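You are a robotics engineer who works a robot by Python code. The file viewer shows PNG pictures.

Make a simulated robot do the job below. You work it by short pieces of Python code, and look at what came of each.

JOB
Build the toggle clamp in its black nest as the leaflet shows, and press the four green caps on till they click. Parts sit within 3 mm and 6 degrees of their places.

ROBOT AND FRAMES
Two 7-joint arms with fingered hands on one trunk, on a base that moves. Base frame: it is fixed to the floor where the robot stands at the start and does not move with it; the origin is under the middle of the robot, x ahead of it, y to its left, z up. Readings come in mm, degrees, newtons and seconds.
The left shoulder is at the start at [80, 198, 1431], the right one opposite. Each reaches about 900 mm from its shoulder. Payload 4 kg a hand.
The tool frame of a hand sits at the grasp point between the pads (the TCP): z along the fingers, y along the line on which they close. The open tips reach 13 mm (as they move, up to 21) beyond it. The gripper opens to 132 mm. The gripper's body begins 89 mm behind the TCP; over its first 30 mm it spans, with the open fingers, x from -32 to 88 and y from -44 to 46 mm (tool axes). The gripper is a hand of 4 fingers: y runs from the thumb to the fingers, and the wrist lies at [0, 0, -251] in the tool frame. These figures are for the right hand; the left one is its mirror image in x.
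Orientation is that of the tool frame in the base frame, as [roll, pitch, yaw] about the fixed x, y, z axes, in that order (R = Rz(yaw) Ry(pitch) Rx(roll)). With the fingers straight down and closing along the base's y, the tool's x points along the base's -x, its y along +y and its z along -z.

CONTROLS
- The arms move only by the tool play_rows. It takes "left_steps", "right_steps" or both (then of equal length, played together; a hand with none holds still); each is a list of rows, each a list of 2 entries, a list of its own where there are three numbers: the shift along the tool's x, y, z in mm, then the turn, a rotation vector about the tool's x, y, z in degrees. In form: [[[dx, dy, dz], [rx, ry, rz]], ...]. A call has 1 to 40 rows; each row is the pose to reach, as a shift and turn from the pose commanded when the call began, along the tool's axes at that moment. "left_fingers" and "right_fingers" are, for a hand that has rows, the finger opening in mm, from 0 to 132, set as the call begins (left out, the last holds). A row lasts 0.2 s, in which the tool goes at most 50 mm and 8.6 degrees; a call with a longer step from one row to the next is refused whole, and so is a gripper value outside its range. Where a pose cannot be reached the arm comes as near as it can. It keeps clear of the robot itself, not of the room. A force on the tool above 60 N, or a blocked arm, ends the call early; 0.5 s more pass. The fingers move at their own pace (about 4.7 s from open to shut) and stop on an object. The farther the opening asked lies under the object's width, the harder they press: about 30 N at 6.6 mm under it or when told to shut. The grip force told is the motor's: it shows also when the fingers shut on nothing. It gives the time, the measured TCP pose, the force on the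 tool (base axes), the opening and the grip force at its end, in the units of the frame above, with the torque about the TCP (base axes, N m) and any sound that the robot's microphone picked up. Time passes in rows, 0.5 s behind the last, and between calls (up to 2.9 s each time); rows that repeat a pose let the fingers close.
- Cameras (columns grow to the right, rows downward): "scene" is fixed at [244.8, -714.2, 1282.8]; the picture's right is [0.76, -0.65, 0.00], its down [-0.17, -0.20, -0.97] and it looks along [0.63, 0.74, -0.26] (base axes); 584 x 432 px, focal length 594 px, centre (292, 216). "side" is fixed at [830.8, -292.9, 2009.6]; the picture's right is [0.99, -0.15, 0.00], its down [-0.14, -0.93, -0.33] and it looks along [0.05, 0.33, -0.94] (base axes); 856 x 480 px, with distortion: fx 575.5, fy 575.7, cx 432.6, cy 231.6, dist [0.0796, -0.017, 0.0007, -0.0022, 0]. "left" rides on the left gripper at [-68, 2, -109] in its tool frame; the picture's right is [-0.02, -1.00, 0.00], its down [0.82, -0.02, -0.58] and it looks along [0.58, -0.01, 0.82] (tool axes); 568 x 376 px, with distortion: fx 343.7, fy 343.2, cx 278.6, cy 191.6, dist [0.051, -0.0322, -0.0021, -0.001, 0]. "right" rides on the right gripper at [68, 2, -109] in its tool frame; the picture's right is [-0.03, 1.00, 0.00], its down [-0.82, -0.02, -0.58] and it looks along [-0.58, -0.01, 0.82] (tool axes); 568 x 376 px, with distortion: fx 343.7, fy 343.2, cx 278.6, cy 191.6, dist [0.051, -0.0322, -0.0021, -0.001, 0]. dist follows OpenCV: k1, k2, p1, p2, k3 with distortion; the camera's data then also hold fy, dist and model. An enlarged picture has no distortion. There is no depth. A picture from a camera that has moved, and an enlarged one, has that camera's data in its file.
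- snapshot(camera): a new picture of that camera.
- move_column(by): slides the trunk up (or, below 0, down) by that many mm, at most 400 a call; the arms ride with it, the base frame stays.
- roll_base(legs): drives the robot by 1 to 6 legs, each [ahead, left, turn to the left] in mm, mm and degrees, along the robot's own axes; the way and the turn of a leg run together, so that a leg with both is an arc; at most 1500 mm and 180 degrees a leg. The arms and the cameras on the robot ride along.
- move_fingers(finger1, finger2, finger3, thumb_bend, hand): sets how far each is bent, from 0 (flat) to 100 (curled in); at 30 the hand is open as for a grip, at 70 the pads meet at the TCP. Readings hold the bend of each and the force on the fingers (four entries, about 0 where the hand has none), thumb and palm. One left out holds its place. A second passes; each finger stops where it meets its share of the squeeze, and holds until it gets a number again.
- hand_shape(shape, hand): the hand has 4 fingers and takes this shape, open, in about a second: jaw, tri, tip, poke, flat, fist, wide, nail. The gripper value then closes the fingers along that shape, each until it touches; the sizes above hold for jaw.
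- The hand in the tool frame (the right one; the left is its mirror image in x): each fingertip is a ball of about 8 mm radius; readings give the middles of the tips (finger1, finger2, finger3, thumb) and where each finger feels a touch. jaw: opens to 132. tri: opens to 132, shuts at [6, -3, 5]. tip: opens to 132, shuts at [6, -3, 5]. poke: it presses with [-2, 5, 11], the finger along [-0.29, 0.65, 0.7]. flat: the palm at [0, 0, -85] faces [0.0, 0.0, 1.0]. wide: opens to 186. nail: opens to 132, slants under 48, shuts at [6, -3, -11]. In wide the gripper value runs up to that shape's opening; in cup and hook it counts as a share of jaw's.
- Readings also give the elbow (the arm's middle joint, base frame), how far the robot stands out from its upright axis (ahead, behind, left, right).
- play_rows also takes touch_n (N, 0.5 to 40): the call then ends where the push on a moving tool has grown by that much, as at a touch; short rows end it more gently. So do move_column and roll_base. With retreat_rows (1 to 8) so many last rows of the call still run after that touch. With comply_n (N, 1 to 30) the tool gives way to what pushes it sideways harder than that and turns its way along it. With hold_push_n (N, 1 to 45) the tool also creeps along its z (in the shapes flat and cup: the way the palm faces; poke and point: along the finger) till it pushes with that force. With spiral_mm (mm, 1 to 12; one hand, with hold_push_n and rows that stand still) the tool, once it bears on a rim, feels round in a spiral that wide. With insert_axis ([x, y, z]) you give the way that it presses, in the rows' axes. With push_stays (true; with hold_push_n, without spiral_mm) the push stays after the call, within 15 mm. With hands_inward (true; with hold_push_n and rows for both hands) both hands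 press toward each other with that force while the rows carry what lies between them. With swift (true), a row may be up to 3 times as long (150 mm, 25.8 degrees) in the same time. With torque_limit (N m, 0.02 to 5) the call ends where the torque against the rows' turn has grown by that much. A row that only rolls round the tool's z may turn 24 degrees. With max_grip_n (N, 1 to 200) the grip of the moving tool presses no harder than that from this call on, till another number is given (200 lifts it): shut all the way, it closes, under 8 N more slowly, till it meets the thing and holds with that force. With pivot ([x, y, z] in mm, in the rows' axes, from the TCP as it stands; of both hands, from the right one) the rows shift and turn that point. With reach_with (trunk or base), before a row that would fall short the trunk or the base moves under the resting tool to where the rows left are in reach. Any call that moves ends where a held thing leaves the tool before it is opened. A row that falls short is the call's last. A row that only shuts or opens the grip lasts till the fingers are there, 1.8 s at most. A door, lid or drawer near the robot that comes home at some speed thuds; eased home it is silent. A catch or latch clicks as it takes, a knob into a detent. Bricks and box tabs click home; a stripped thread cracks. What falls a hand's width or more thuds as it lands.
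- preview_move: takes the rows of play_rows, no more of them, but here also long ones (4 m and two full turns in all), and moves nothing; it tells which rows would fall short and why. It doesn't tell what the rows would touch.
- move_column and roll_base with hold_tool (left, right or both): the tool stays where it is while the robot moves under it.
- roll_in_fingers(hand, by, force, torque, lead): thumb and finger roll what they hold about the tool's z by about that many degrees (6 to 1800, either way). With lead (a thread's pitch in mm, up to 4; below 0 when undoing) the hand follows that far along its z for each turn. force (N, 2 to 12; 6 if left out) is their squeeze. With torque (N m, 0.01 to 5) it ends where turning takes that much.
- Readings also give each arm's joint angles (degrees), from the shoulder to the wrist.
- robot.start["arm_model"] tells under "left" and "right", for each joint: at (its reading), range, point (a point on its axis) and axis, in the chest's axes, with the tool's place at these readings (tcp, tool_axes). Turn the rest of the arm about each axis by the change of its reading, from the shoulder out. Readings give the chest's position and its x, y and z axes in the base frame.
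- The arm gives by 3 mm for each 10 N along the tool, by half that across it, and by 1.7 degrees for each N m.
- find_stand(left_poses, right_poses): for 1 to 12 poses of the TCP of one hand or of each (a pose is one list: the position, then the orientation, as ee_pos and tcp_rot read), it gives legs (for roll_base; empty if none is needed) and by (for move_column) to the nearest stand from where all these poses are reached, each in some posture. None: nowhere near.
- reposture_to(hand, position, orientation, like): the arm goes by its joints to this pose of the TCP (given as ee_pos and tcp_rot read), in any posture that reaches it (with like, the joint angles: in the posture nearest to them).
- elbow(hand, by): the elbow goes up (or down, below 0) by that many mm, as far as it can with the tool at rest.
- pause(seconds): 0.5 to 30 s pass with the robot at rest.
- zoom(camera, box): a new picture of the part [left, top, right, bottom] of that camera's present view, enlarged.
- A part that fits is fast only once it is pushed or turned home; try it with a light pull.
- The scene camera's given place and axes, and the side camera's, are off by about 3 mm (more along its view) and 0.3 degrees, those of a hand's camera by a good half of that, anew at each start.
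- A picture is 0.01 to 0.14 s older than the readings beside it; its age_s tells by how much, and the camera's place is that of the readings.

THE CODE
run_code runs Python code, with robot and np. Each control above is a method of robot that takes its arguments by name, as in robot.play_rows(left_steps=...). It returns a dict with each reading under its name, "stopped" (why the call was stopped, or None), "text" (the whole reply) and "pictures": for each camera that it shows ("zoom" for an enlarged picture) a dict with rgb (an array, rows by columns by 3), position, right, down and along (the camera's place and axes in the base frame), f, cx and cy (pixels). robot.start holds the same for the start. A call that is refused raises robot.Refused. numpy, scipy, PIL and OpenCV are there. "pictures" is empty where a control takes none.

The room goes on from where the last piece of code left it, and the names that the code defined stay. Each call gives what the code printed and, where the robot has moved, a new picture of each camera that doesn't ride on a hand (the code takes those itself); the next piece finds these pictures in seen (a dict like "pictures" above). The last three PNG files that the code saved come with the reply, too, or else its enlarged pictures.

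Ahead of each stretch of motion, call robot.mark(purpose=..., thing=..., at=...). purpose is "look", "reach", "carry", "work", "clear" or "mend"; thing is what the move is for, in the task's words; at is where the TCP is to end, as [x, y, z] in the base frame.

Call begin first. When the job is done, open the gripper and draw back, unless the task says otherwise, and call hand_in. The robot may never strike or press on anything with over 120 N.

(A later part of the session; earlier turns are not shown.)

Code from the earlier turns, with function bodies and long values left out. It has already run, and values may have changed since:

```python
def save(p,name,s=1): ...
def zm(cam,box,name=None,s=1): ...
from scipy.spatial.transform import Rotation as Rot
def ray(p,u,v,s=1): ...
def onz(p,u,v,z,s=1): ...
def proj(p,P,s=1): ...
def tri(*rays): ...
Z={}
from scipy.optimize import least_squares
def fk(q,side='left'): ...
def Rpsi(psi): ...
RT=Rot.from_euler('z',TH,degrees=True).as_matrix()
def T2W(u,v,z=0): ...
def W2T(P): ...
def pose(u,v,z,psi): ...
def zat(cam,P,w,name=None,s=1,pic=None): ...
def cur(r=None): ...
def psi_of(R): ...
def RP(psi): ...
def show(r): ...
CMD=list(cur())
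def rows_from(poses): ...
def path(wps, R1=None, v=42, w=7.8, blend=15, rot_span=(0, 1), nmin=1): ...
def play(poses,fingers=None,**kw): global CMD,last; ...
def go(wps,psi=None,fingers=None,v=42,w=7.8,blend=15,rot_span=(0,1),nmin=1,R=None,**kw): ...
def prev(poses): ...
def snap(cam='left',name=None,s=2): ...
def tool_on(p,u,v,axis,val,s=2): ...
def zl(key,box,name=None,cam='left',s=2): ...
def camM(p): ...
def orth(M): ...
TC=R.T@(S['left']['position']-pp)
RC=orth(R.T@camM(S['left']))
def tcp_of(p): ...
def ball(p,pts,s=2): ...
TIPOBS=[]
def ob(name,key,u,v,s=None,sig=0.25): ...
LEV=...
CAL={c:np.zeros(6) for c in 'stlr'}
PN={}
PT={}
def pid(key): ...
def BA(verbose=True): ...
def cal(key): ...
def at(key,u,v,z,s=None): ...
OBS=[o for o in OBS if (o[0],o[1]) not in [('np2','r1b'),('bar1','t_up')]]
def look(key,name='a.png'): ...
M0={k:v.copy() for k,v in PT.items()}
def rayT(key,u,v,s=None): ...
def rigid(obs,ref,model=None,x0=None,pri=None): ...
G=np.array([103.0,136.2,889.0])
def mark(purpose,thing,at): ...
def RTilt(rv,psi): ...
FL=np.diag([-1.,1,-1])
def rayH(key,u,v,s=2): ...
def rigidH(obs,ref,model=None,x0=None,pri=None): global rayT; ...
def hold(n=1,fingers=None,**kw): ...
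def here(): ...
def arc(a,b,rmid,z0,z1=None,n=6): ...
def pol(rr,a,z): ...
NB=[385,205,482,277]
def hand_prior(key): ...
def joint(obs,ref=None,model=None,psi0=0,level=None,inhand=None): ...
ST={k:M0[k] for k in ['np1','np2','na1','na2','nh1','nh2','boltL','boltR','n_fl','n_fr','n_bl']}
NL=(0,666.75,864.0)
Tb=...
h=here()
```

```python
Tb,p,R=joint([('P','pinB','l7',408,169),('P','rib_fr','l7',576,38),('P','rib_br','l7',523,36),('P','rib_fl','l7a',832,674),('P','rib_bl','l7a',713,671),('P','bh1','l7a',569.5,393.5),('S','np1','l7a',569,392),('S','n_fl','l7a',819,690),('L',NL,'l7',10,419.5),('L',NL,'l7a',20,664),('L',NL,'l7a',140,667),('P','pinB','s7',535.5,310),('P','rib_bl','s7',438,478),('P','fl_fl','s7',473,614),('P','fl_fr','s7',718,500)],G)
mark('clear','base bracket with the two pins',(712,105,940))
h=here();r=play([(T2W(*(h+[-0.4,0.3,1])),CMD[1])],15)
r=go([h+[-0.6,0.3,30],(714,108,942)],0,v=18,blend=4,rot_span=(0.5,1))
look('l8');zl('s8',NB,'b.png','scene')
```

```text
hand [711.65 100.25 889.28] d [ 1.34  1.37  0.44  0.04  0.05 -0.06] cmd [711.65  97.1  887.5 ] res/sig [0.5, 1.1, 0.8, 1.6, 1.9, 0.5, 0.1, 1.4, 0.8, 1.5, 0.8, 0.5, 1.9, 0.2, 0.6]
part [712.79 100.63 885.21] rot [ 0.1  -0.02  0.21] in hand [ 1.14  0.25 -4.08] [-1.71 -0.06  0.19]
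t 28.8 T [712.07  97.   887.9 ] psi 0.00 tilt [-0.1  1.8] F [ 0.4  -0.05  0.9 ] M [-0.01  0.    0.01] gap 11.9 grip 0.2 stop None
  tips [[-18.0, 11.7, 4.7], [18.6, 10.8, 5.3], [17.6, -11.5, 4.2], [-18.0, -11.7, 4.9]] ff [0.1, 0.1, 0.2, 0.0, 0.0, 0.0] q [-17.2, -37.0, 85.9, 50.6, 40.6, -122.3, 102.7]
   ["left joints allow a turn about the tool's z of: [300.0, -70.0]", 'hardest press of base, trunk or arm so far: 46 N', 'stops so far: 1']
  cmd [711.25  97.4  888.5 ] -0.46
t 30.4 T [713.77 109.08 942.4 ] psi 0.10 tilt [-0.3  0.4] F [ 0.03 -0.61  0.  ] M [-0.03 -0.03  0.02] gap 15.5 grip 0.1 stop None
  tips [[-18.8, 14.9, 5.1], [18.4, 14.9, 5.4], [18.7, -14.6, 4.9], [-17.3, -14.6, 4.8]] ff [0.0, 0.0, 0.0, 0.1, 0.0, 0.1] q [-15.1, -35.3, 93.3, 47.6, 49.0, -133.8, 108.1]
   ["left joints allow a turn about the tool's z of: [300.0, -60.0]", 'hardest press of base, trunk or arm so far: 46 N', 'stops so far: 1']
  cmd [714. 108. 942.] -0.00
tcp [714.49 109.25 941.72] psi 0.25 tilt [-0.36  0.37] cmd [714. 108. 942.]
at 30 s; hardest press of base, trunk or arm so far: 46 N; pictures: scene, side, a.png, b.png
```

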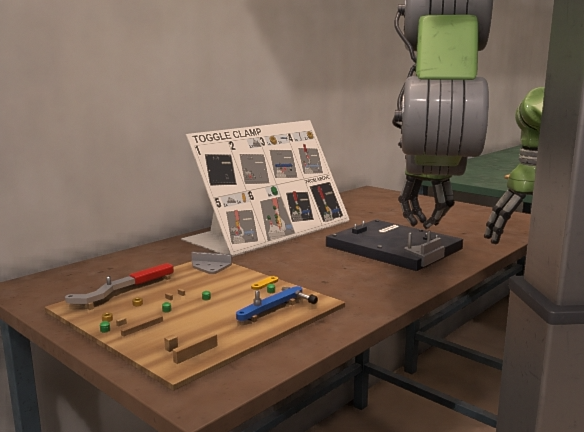

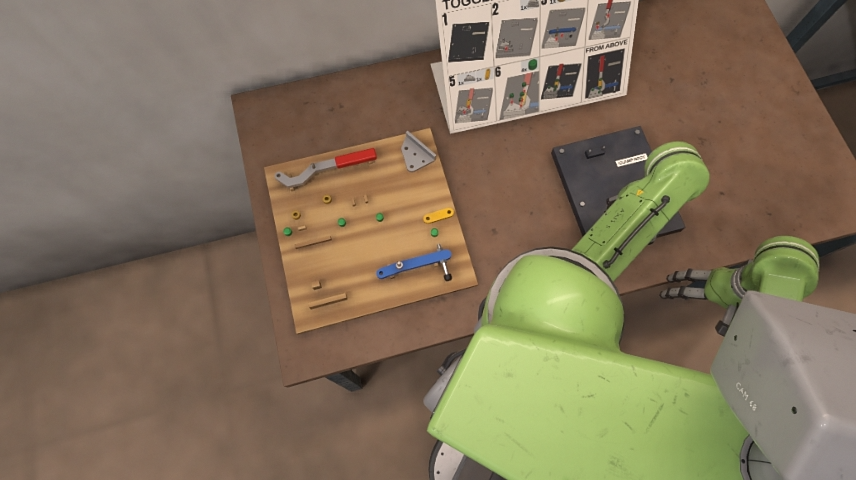

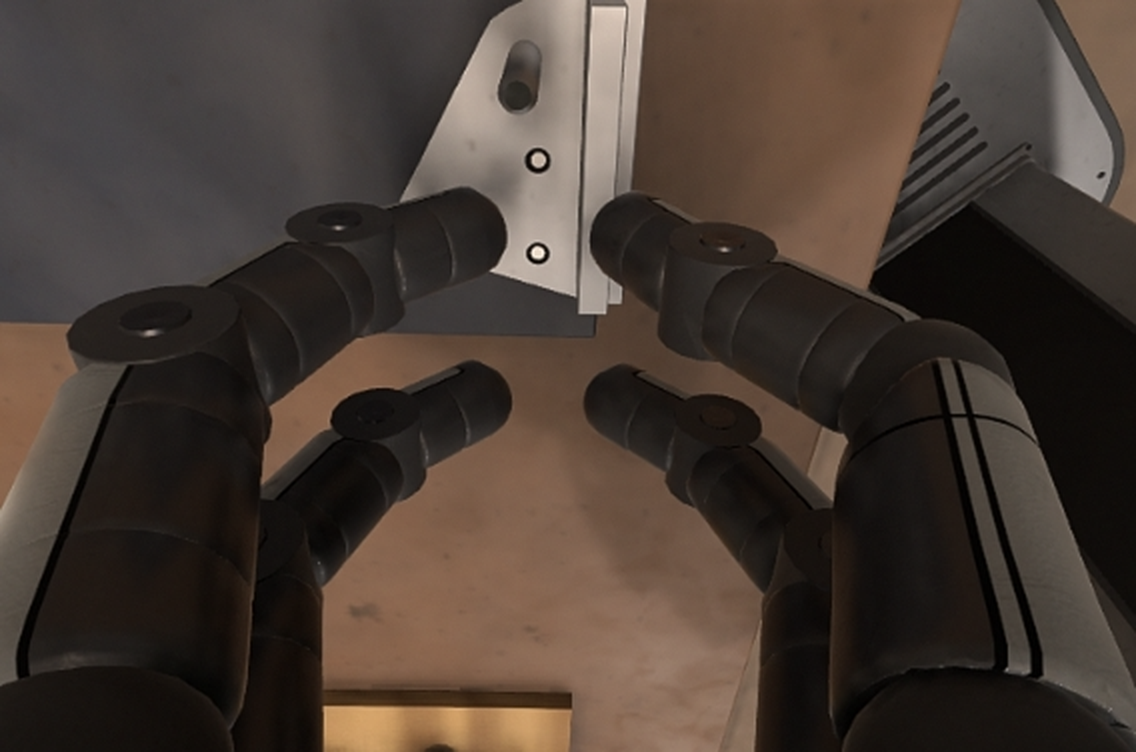

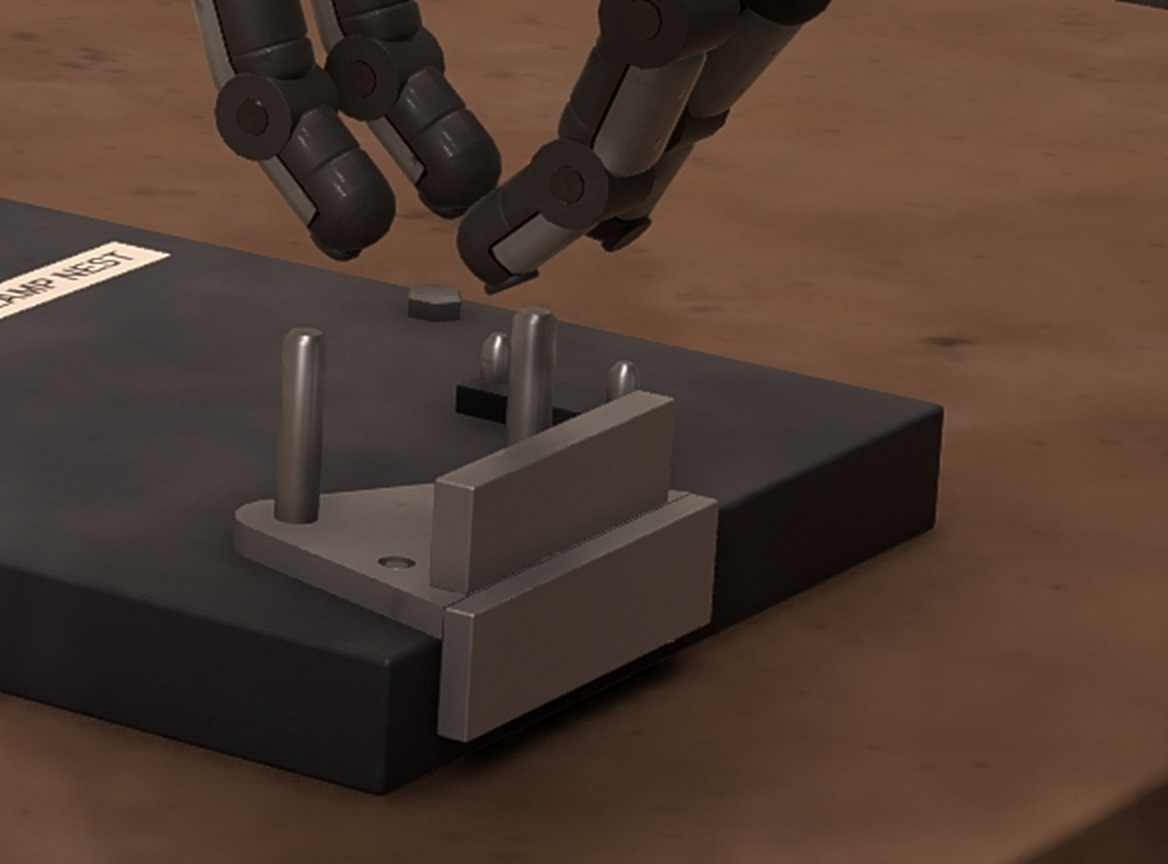

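```python
zl('l8a',[160,0,430,180]);
for k,uv in {'np1':(537.5,253),'np2':(538,160),'n_fl':(595,336),'B':(515.5,94),'Nrib_fl':(607,314),'Nrib_bl':(579,313.5),'Nrib_fr':(625.5,7),'Nrib_br':(590.5,5.5)}.items(): ob(k,'l8',*uv)
for k,uv in {'B':(535,309),'Nrib_fl':(472,488),'Nrib_bl':(437,479),'Nrib_fr':(674,398),'Nrib_br':(641,391)}.items(): ob(k,'s8',*uv)
ob('np1','l7a',569,392);ob('n_fl','l7a',819,690);ob('B','l7',408,169)
LEV.append(['Nrib_fl','Nrib_bl','Nrib_fr','Nrib_br'])
def BA(verbose=True):
    names=sorted({o[0] for o in OBS});ni={n:i for i,n in enumerate(names)}
    ps=sorted({pid(o[1]) for o in OBS if o[1][0] in 'lr'});pi={p:i for i,p in enumerate(ps)}
    ci=np.array(['stlr'.index(o[1][0]) for o in OBS]);qi=np.array([pi.get(pid(o[1]),len(ps)) for o in OBS]);xi=np.array([ni[o[0]] for o in OBS]);sg=np.array([o[5] for o in OBS])
    RY=[ray(Z[o[1]],o[2],o[3],o[4]) for o in OBS];Ms=np.array([orth(camM(Z[o[1]])) for o in OBS]);Os=np.array([x[0] for x in RY]);Dc=np.einsum('nji,nj->ni',Ms,np.array([x[1] for x in RY]))
    e1=np.cross(Dc,[0,1,0]);e1/=np.linalg.norm(e1,axis=1)[:,None];e2=np.cross(Dc,e1)
    X0=np.array([tri(*[RY[j] for j in np.where(xi==i)[0]])[0] for i in range(len(names))])
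    pr=np.array([[3,3,6,.3,.3,.3]]*2+[[1.5,1.5,3,.17,.17,.17]]*2);pn=np.array([.55,.55,.4,.1,.1,.1])
    def un(x): return x[:24].reshape(4,6),np.r_[x[24:24+6*len(ps)].reshape(-1,6),np.zeros((1,6))],X0+x[24+6*len(ps):].reshape(-1,3)
    def res(x,full=False):
        C,Q,X=un(x);c=C[ci]+Q[qi]
        Y=Rot.from_rotvec(-c[:,3:],degrees=True).apply(np.einsum('nji,nj->ni',Ms,X[xi]-Os)-c[:,:3])
        e=np.stack([(Y*e1).sum(1),(Y*e2).sum(1)],1)
        if full: return e
        o=[(e/sg[:,None]).ravel(),(C/pr).ravel(),(Q/pn).ravel()]
        for g in LEV:
            z=X[[ni[n] for n in g if n in ni],2];o.append((z-z.mean())/0.1)
        for t,d in TIPOBS:
            y=Rot.from_rotvec(-C[2,3:],degrees=True).apply(RC.T@(t-TC)-C[2,:3]);o.append(np.cross(y,d)/0.35)
        return np.concatenate(o)
    s=least_squares(res,np.zeros(24+6*len(ps)+3*len(names)));C,Q,X=un(s.x)
    for i,c in enumerate('stlr'): CAL[c]=C[i]
    for p_ in ps: PN[p_]=Q[pi[p_]]
    for n in names: PT[n]=W2T(X[ni[n]])
    e=np.linalg.norm(res(s.x,True),axis=1)
    print('rms',np.sqrt((e**2).mean()),[(o[0],o[1],round(x,2)) for o,x in zip(OBS,e) if x>0.45])
    if verbose: print(C);print(Q[:-1])
BA()
print({n:np.round(v,1).tolist() for n,v in PT.items()})
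mark('reach','brass spacer',(158.8,366,861))
r=robot.hand_shape(shape='tip',hand='left');last=r;show(r)
look('l9');
```

```text
rms 0.15404783342304051 []
[[-0.34  3.14  6.32 -0.27  0.12  0.15]
 [-2.47 -0.2   4.79  0.07  0.05 -0.08]
 [ 1.64  0.4   2.1  -0.1  -0.07  0.19]
 [-0.14  0.9  -2.74 -0.05  0.11 -0.02]]
[[ 0.32  0.06  0.18 -0.01  0.05 -0.  ]
 [ 0.16 -0.61 -0.08  0.04  0.02  0.  ]
 [-0.46  0.62 -0.08 -0.07 -0.12  0.05]
 [ 0.08  0.37 -0.18 -0.09  0.04  0.04]
 [-0.1  -0.25  0.13  0.07 -0.01 -0.04]]
{'armhole': [232.7, 165.1, 868.5], 'armpin': [272.4, 168.6, 894.0], 'bar1': [73.3, 267.7, 858.1], 'bh1': [88.1, 150.6, 874.2], 'bh2': [114.1, 150.6, 874.3], 'blk1': [102.9, 310.8, 858.3], 'boltL': [680.3, 200.9, 869.6], 'boltR': [855.0, 200.7, 869.6], 'cap1': [65.0, 307.9, 863.4], 'cap2': [178.8, 298.9, 863.4], 'cap3': [258.6, 288.9, 863.4], 'cap4': [361.8, 225.0, 863.4], 'fl_fl': [72.4, 125.8, 874.2], 'fl_fr': [159.6, 126.0, 874.3], 'hhole': [71.6, 432.5, 871.5], 'hpin': [147.4, 432.1, 886.4], 'link1': [356.9, 259.9, 854.8], 'link2': [404.6, 262.4, 854.8], 'n_bl': [666.7, 344.8, 863.6], 'n_fl': [666.3, 96.4, 863.6], 'n_fr': [869.6, 96.6, 863.6], 'na1': [807.2, 158.7, 879.4], 'na2': [807.3, 131.6, 879.4], 'nh1': [731.4, 306.9, 888.7], 'nh2': [762.8, 306.8, 888.7], 'np1': [697.4, 114.3, 869.8], 'np2': [723.4, 114.2, 869.8], 'pinA': [98.0, 177.5, 909.7], 'pinB': [138.0, 153.7, 909.8], 'pl3': [368.6, 414.7, 855.1], 'pl4': [382.3, 392.6, 855.1], 'plA': [354.3, 386.9, 855.0], 'plB': [353.5, 433.2, 855.1], 'rib_bl': [80.4, 139.2, 894.3], 'rib_br': [151.7, 139.4, 894.3], 'rib_fl': [80.4, 132.1, 894.3], 'rib_fr': [151.6, 132.2, 894.3], 'sp1': [87.8, 340.4, 859.1], 'sp2': [158.8, 359.2, 859.1], 'B': [747.5, 117.6, 905.8], 'Nrib_bl': [689.9, 102.6, 890.2], 'Nrib_br': [761.2, 102.9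, 890.2], 'Nrib_fl': [689.8, 95.3, 890.2], 'Nrib_fr': [761.0, 96.0, 890.2]}
t 31.3 T [713.98 109.16 942.7 ] psi 0.00 tilt [-0.2  0.4] F [1.02 0.08 0.2 ] M [-0.03  0.02  0.02] gap 121.9 grip 0.1 stop None
  tips [[-18.1, 73.1, 4.6], [17.2, 71.4, 5.9], [17.7, -72.5, 6.5], [-18.1, -72.3, 6.3]] ff [0.1, 0.0, 0.0, 0.1, 0.0, 0.1] q [-15.1, -35.3, 93.3, 47.6, 49.0, -133.8, 108.1]
   ['hardest press of base, trunk or arm so far: 46 N', 'stops so far: 1']
tcp [714.61 109.4  942.02] psi 0.23 tilt [-0.36  0.4 ] cmd [714. 108. 942.]
at 31 s; hardest press of base, trunk or arm so far: 46 N; pictures: scene, side, a.png
```

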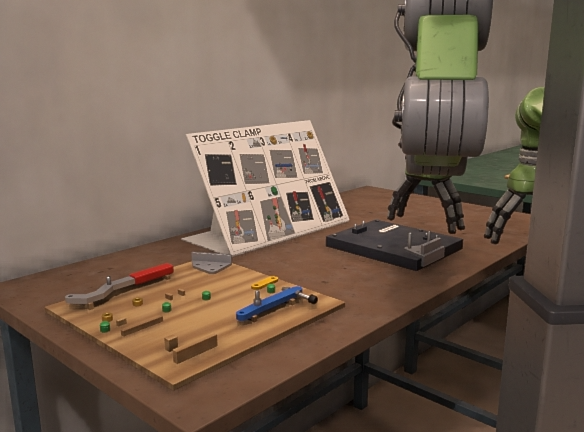

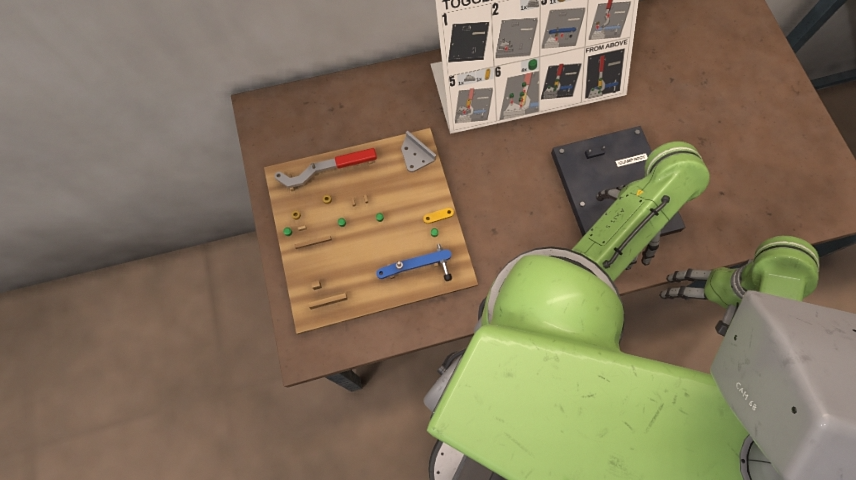

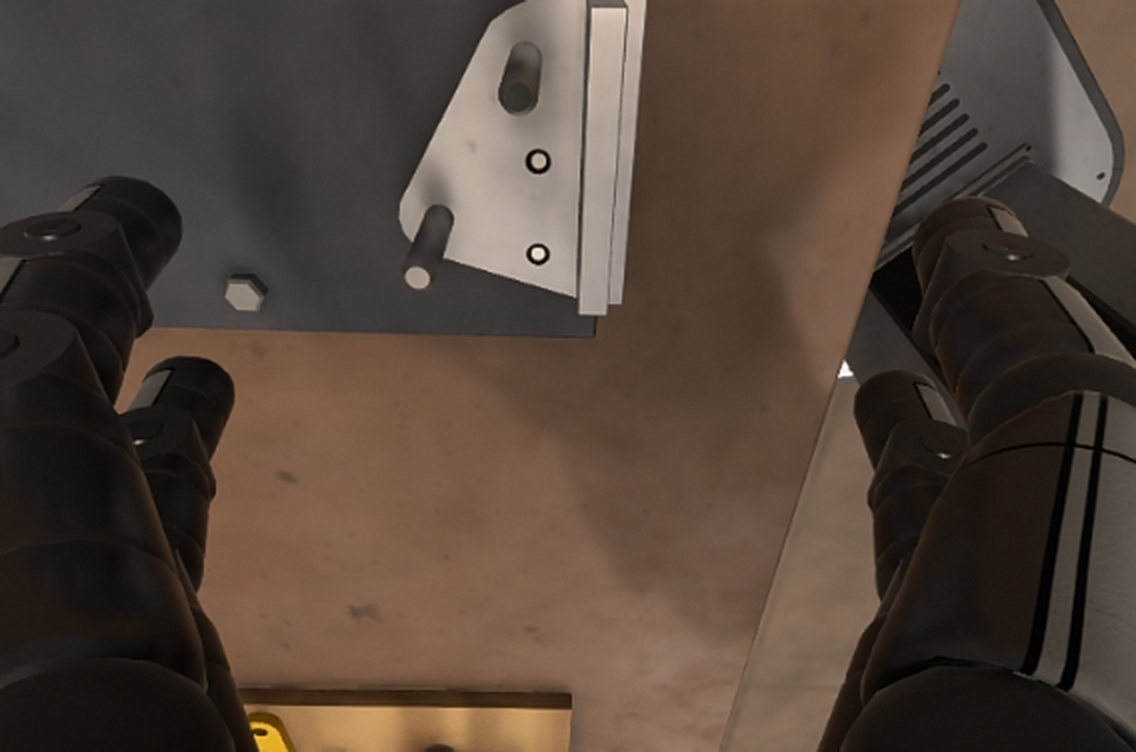

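```python
for k,uv in {'np1':(538,253.5),'np2':(538.5,161),'n_fl':(595,336.5),'B':(516,95),'A':(417,277),'boltL':(241.5,294)}.items(): ob(k,'l9',*uv)
ob('A','s8',303,331);LEV.append(['A','B']);BA(False)
M0={k:v.copy() for k,v in PT.items()};ST=dict(M0);NL=(0,666.4,863.6);print(M0['A'],M0['B'],M0['sp2'],M0['n_fl'])
OUTW=lambda z0,z1:[pol(400,39,z0),pol(420,52,(2*z0+z1)/3),pol(425,70,(z0+2*z1)/3)]
ps=path(OUTW(945,935)+[(170,364,925),(159,366,908)],RP(-90),blend=15,rot_span=(0.08,0.95));print(len(ps));prev(ps)
r=play(ps,32);look('l10');zl('s10',[70,220,200,330],'b.png','scene');
```

```text
rms 0.16246524968773743 [('n_fl', 't_n1', np.float64(0.45))]
[707.2  141.23 905.34] [747.61 117.53 905.36] [158.82 359.33 858.85] [666.34  96.16 863.21]
18
every row is in reach
left fingertips at the last pose, as now bent (base frame): [[749.0, 212.0, 906.0], [744.0, 248.0, 906.0], [600.0, 230.0, 907.0], [603.0, 194.0, 907.0]]
t 36.2 T [158.29 364.02 911.7 ] psi -89.60 tilt [-0.1  0.2] F [-1.04  0.62 -0.2 ] M [ 0.    0.01 -0.03] gap 32.0 grip 0.0 stop None
  tips [[-18.2, 23.9, 5.2], [18.0, 24.8, 4.5], [17.8, -24.0, 5.1], [-18.0, -23.8, 5.6]] ff [0.0, 0.0, 0.0, 0.0, 0.1, 0.1] q [71.9, 15.6, 39.9, 51.0, 50.3, -135.0, -67.6]
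   ["left joints allow a turn about the tool's z of: [110.0, -250.0]", 'hardest press of base, trunk or arm so far: 46 N', 'stops so far: 1']
  cmd [159. 366. 908.] -90.00
tcp [158.05 363.77 911.3 ] psi -89.26 tilt [-0.16  0.16] cmd [159. 366. 908.]
at 36 s; hardest press of base, trunk or arm so far: 46 N; pictures: scene, side, a.png, b.png
```

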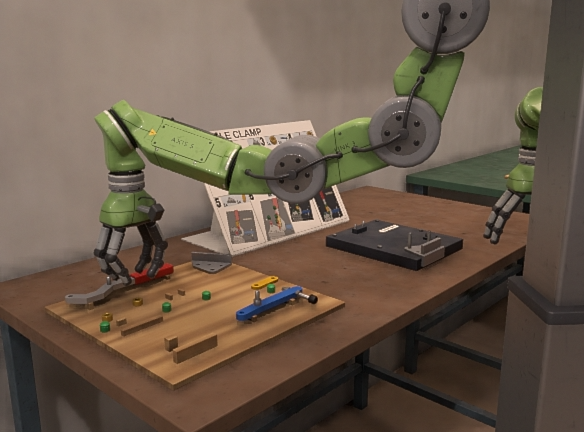

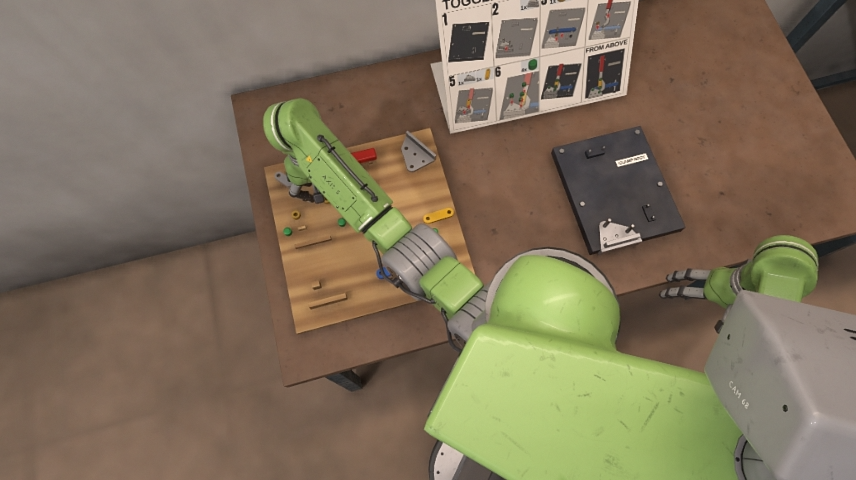

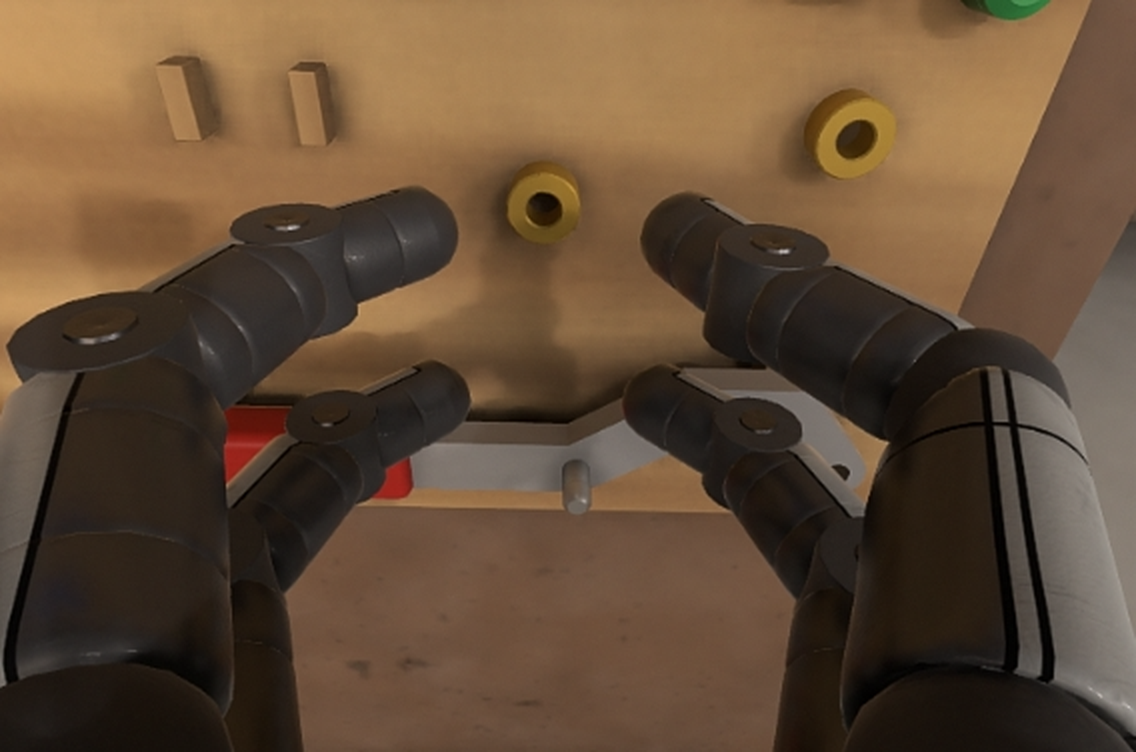

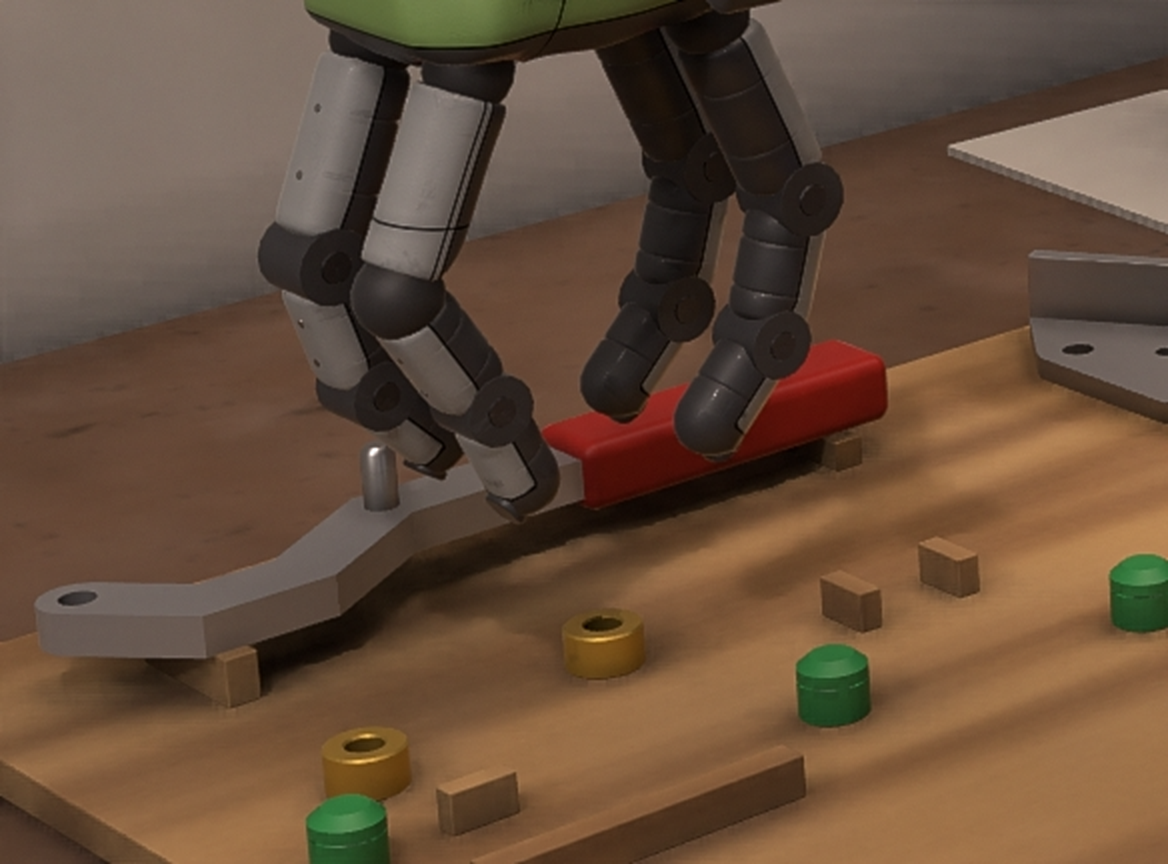

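```python
print(last['left_shape'])
p,R=joint([('S','sp2','l10',544,207.5),('S','sp1','l10',855,139),('S','hpin','l10',576.5,505)])
def sync(p,R):
    global CMD
    CMD=[T2W(*p),RT@R@FL]
def RH(psi): return Rot.from_euler('z',psi,degrees=True).as_matrix()
zl('l10a',[220,40,460,200],'a.png')
for uv in [(417,375),(281,407),(529,266),(697,158),(713,222),(515,200),(1048,63),(1064,130)]: print(uv,at('t_hand',*uv,871.3))
print([at('t_hand',*uv,858.9) for uv in [(590,517),(663,517),(607,517),(644,517)]])
```

```text
tip
hand [156.77 363.39 912.82] d [-1.4  -0.51  1.32 -0.13  0.05  0.3 ] cmd [159. 366. 908.] res/sig [3.6, 2.7, 1.6]
(417, 375) [119.09 402.27 871.3 ]
(281, 407) [ 86.2  402.55 871.3 ]
(529, 266) [150.6  423.47 871.3 ]
(697, 158) [195.66 441.18 871.3 ]
(713, 222) [195.83 423.35 871.3 ]
(515, 200) [150.8  441.65 871.3 ]
(1048, 63) [283.83 443.99 871.3 ]
(1064, 130) [283.41 425.23 871.3 ]
[array([150.53, 361.05, 858.9 ]), array([167.4 , 356.48, 858.9 ]), array([154.46, 359.99, 858.9 ]), array([163.01, 357.67, 858.9 ])]
at 36 s; hardest press of base, trunk or arm so far: 46 N; pictures: a.png
```

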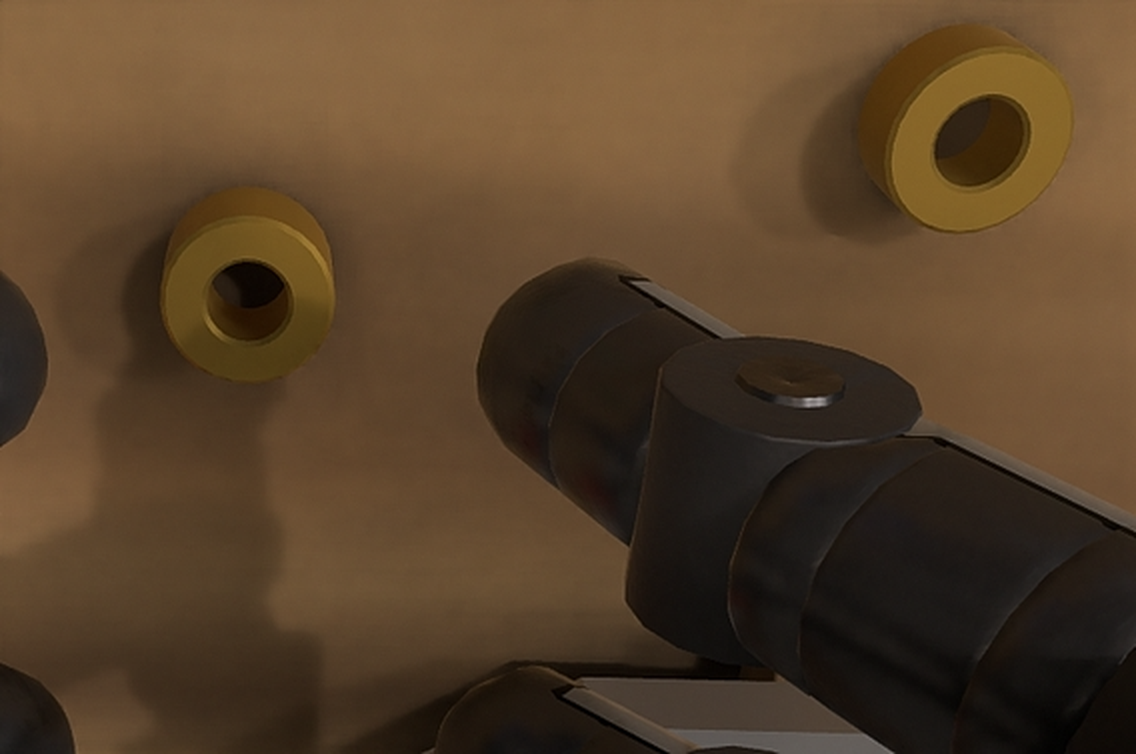

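```python
ob('sp2','l10a',248,300,sig=.15);ob('sp1','l10a',981,142,sig=.15);ob('hpin','l10',576.5,505)
ob('sp2','t_hand',625.5,517);ob('sp1','t_hand',348.5,658);ob('hhole','t_hand',199.5,311.5);ob('hpin','t_hand',498,208)
BA();M0={k:v.copy() for k,v in PT.items()};ST=dict(M0);print(M0['A'],M0['B'],M0['sp2'],M0['n_fl'])
p,R=joint([('S','sp2','l10a',248,300),('S','sp1','l10a',981,142),('S','hpin','l10',576.5,505)])
```

```text
rms 0.1703417436999903 [('n_fl', 't_n1', np.float64(0.49))]
[[-0.54  2.94  6.68 -0.29  0.14  0.14]
 [-1.5   0.73  5.38  0.12  0.03 -0.03]
 [ 1.58  0.43  1.67 -0.08 -0.03  0.15]
 [-0.04  0.94 -2.65 -0.02  0.08 -0.01]]
[[ 0.36  0.14 -0.36 -0.02  0.06 -0.03]
 [ 0.08 -0.32  0.33  0.03  0.03  0.06]
 [ 0.37 -0.91 -0.07  0.07  0.03  0.01]
 [-0.32  0.43 -0.06 -0.05 -0.1   0.06]
 [-0.38  0.36  0.03 -0.04 -0.04 -0.05]
 [ 0.23  0.42 -0.19 -0.09  0.07  0.03]
 [-0.24 -0.29  0.14  0.09 -0.04 -0.03]]
[707.44 141.21 905.37] [747.89 117.55 905.39] [159.36 359.43 858.48] [666.57  96.09 863.27]
hand [157.49 363.55 911.97] d [-0.68 -0.35  0.47  0.03 -0.04  0.18] cmd [159. 366. 908.] res/sig [0.2, 0.6, 0.9]
at 36 s; hardest press of base, trunk or arm so far: 46 N; pictures: none, as the robot has not moved
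```

```python
sync(p,R)
def tcp_for(P,psi,off): return np.array(P,float)-RH(psi)@np.array(off,float)
g=tcp_for([*M0['sp2'][:2],0],-90,[-18,0.2,0])
r=go([g+[0,0,882],g+[0,0,861.5]],-90,fingers=28,v=5,blend=4,rot_span=(0,0.5),touch_n=2)
look('l11');zl('s11',[85,255,182,327],'b.png','scene');
```

```text
t 39.6 T [159.7  344.02 865.1 ] psi -90.50 tilt [-0.1  0. ] F [ 0.37  0.56 -0.5 ] M [ 0.02  0.01 -0.03] gap 26.8 grip 0.2 stop stopped in row 14 (left hand): the force on the tool changed by as much as was asked; the commanded pose now lies on the row's line, as far along as the tool got
  tips [[-17.6, 22.5, 5.3], [17.3, 22.6, 4.7], [18.0, -21.4, 4.4], [-18.5, -22.1, 5.5]] ff [0.0, 0.3, 0.1, 0.0, 0.0, 0.0] q [72.9, 12.0, 35.7, 54.5, 45.5, -127.7, -74.4]
   ['left_touch: [-, [18.0, 20.8, 15.0], -, -]', "left joints allow a turn about the tool's z of: [100.0, -260.0]", 'hardest press of base, trunk or arm so far: 46 N', 'stops so far: 1', "stopped in row 14 (left hand): the force on the tool changed by as much as was asked; the commanded pose now lies on the row's line, as far along as the tool got"]
  cmd [159.7  344.02 865.1 ] -90.50
tcp [158.45 343.79 864.78] psi -90.29 tilt [-0.13  0.07] cmd [159.7  344.02 865.1 ]
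at 40 s; hardest press of base, trunk or arm so far: 46 N; pictures: scene, side, a.png, b.png
```

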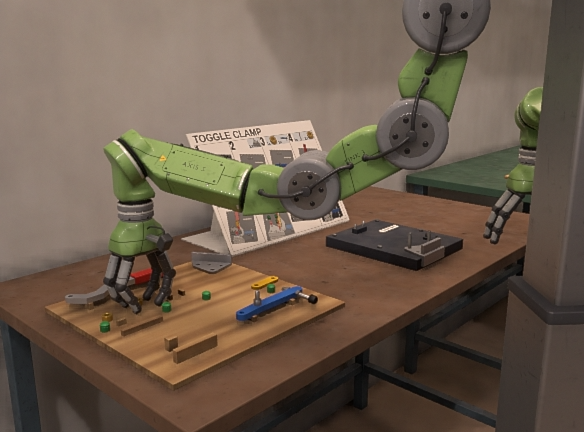

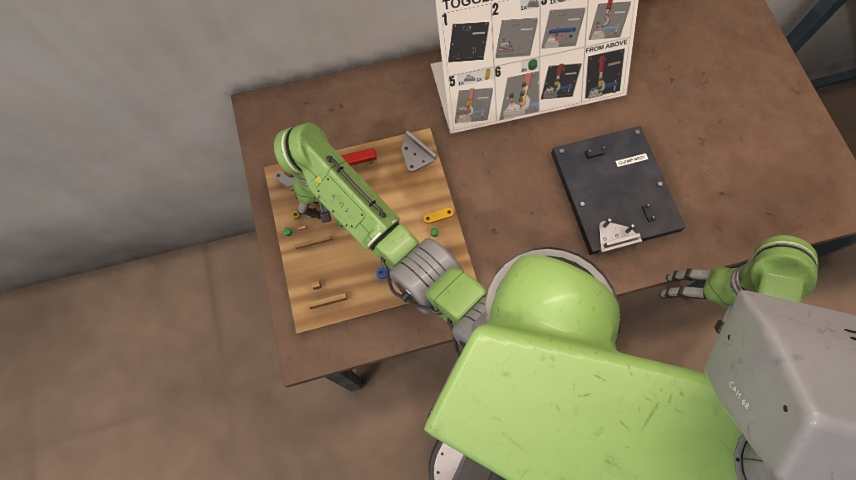

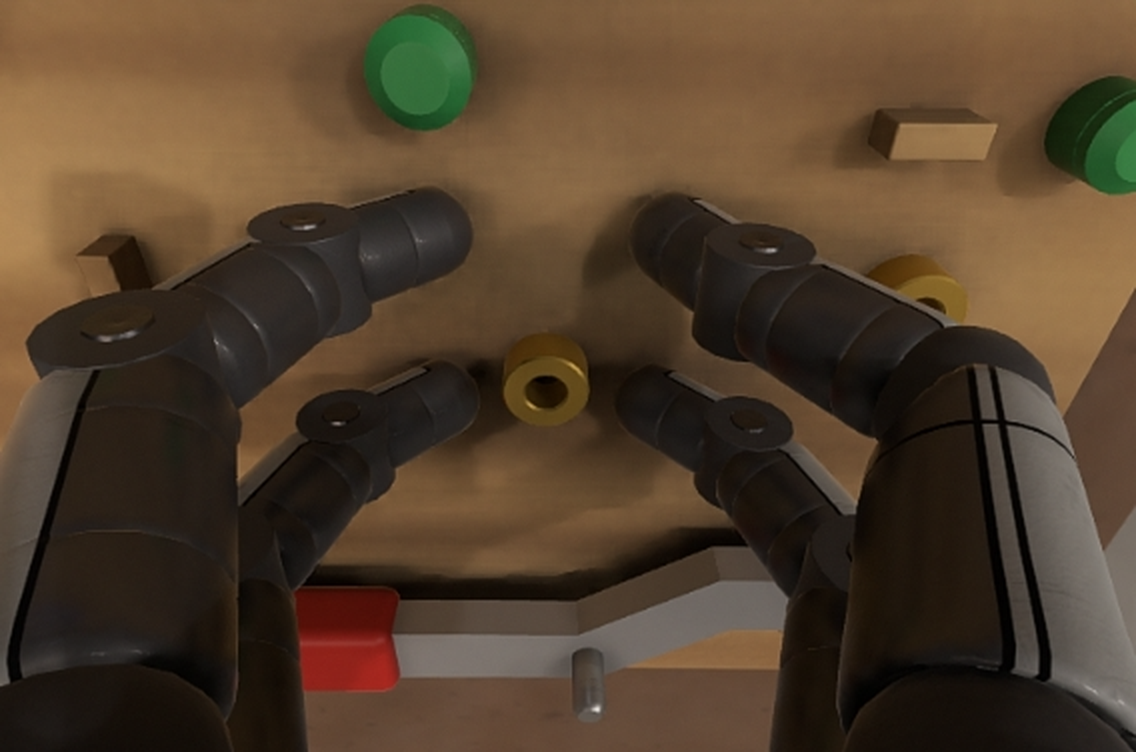

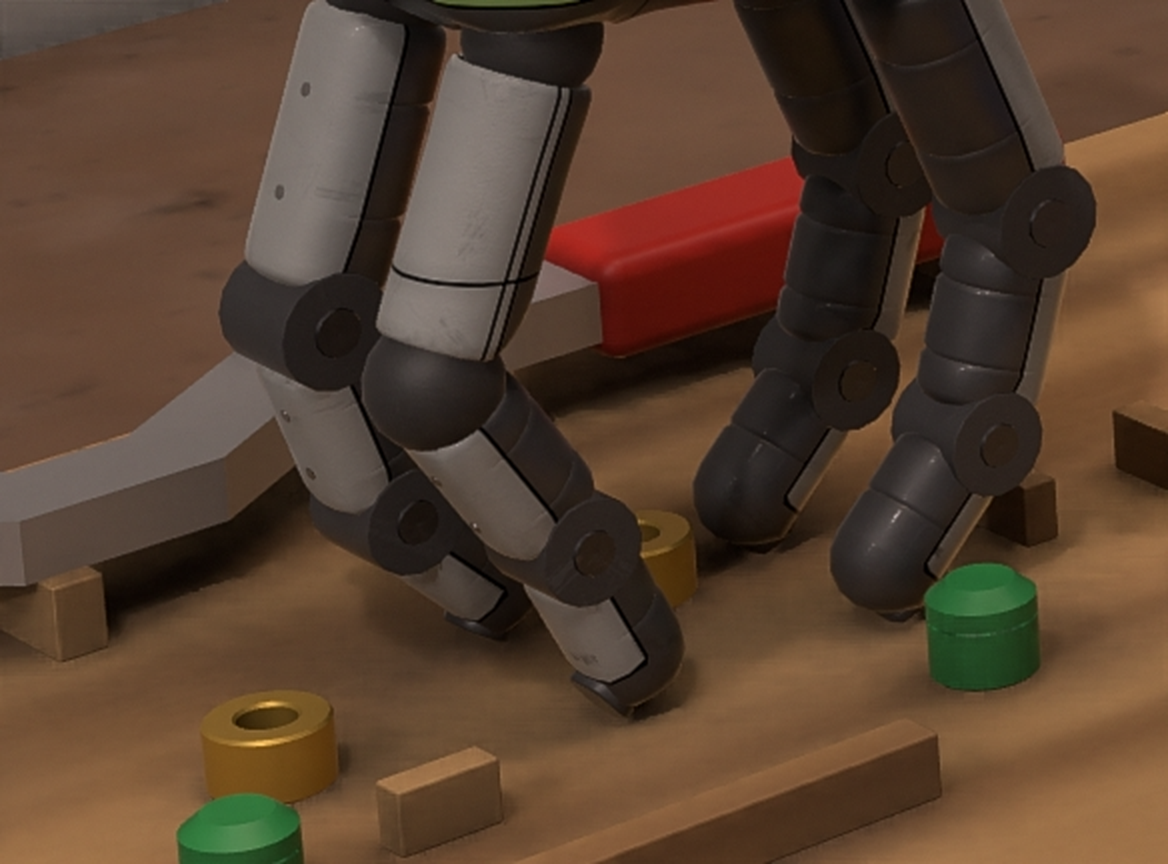

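```python
zl('l11a',[180,140,360,260],'a.png')
p,R=joint([('S','sp2','l11',545.5,391.5),('S','cap2','l11',415,78.5),('S','hpin','l11',589,715),('S','blk1','l11',897,123)][:3])
print(R.T@(M0['sp2']-p))
```

```text
hand [158.89 343.05 865.01] d [-0.19 -0.85  0.07 -0.1  -0.03  0.27] cmd [159.7  344.02 865.1 ] res/sig [1.6, 1.8, 0.9]
[-16.38   0.45  -6.51]
at 40 s; hardest press of base, trunk or arm so far: 46 N; pictures: a.png
```

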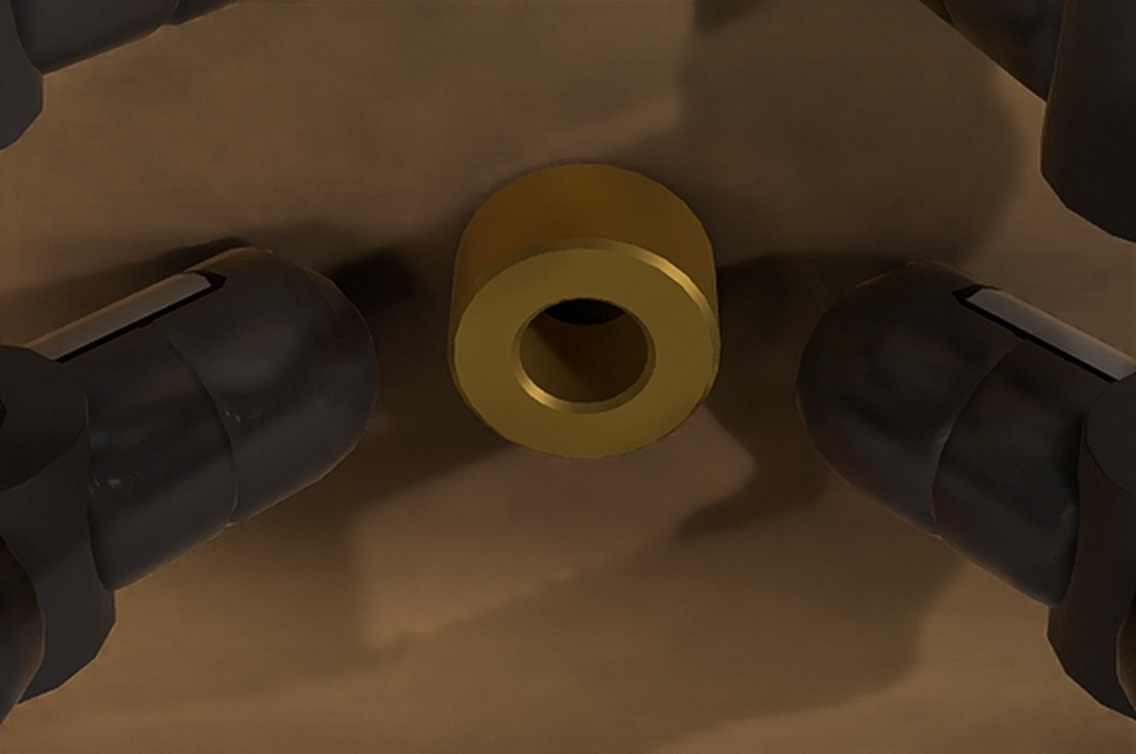

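```python
sync(p,R)
def rel(d,n=1,fingers=None,dpsi=0,**kw):
    p0,R0=CMD
    return play([(p0+RT@np.array(d,float)*(i+1)/n,RH(dpsi*(i+1)/n)@R0) for i in range(n)],fingers,**kw)
q=(CMD[0]+RT@[0.2,-1.9,-0.6],CMD[1])
r=play([q]*4,0,max_grip_n=7)
look('l12');zl('s12',[85,255,182,327],'b.png','scene');
```

```text
t 40.8 T [158.29 340.56 864.3 ] psi -90.30 tilt [-0.2  0.2] F [ 0.46 -0.36  3.5 ] M [-0.05  0.02 -0.03] gap 0.9 grip 2.8 stop None
  tips [[-17.8, 9.2, 5.9], [17.4, 16.0, 5.0], [17.8, -15.0, 5.7], [-18.9, -5.6, 5.2]] ff [2.5, 0.7, 0.9, 0.0, 2.6, 0.0] q [73.0, 11.4, 36.0, 55.0, 45.5, -127.9, -74.3]
   ['left_mean force: [-0.47, 0.05, 2.11]', 'left_touch: [[-19.0, 6.0, 12.2], [18.5, 9.0, 4.5], [17.4, -10.2, 9.3], [-19.3, -4.7, 12.4]]', 'right_mean force: [-0.11, -0.34, -0.18]', "left joints allow a turn about the tool's z of: [100.0, -260.0]", 'hardest press of base, trunk or arm so far: 46 N', 'stops so far: 1']
  cmd [159.09 341.15 864.41] -90.12
tcp [158.94 339.04 865.53] psi -90.40 tilt [-0.34  0.1 ] cmd [159.09 341.15 864.41]
at 41 s; hardest press of base, trunk or arm so far: 46 N; pictures: scene, side, a.png, b.png
```

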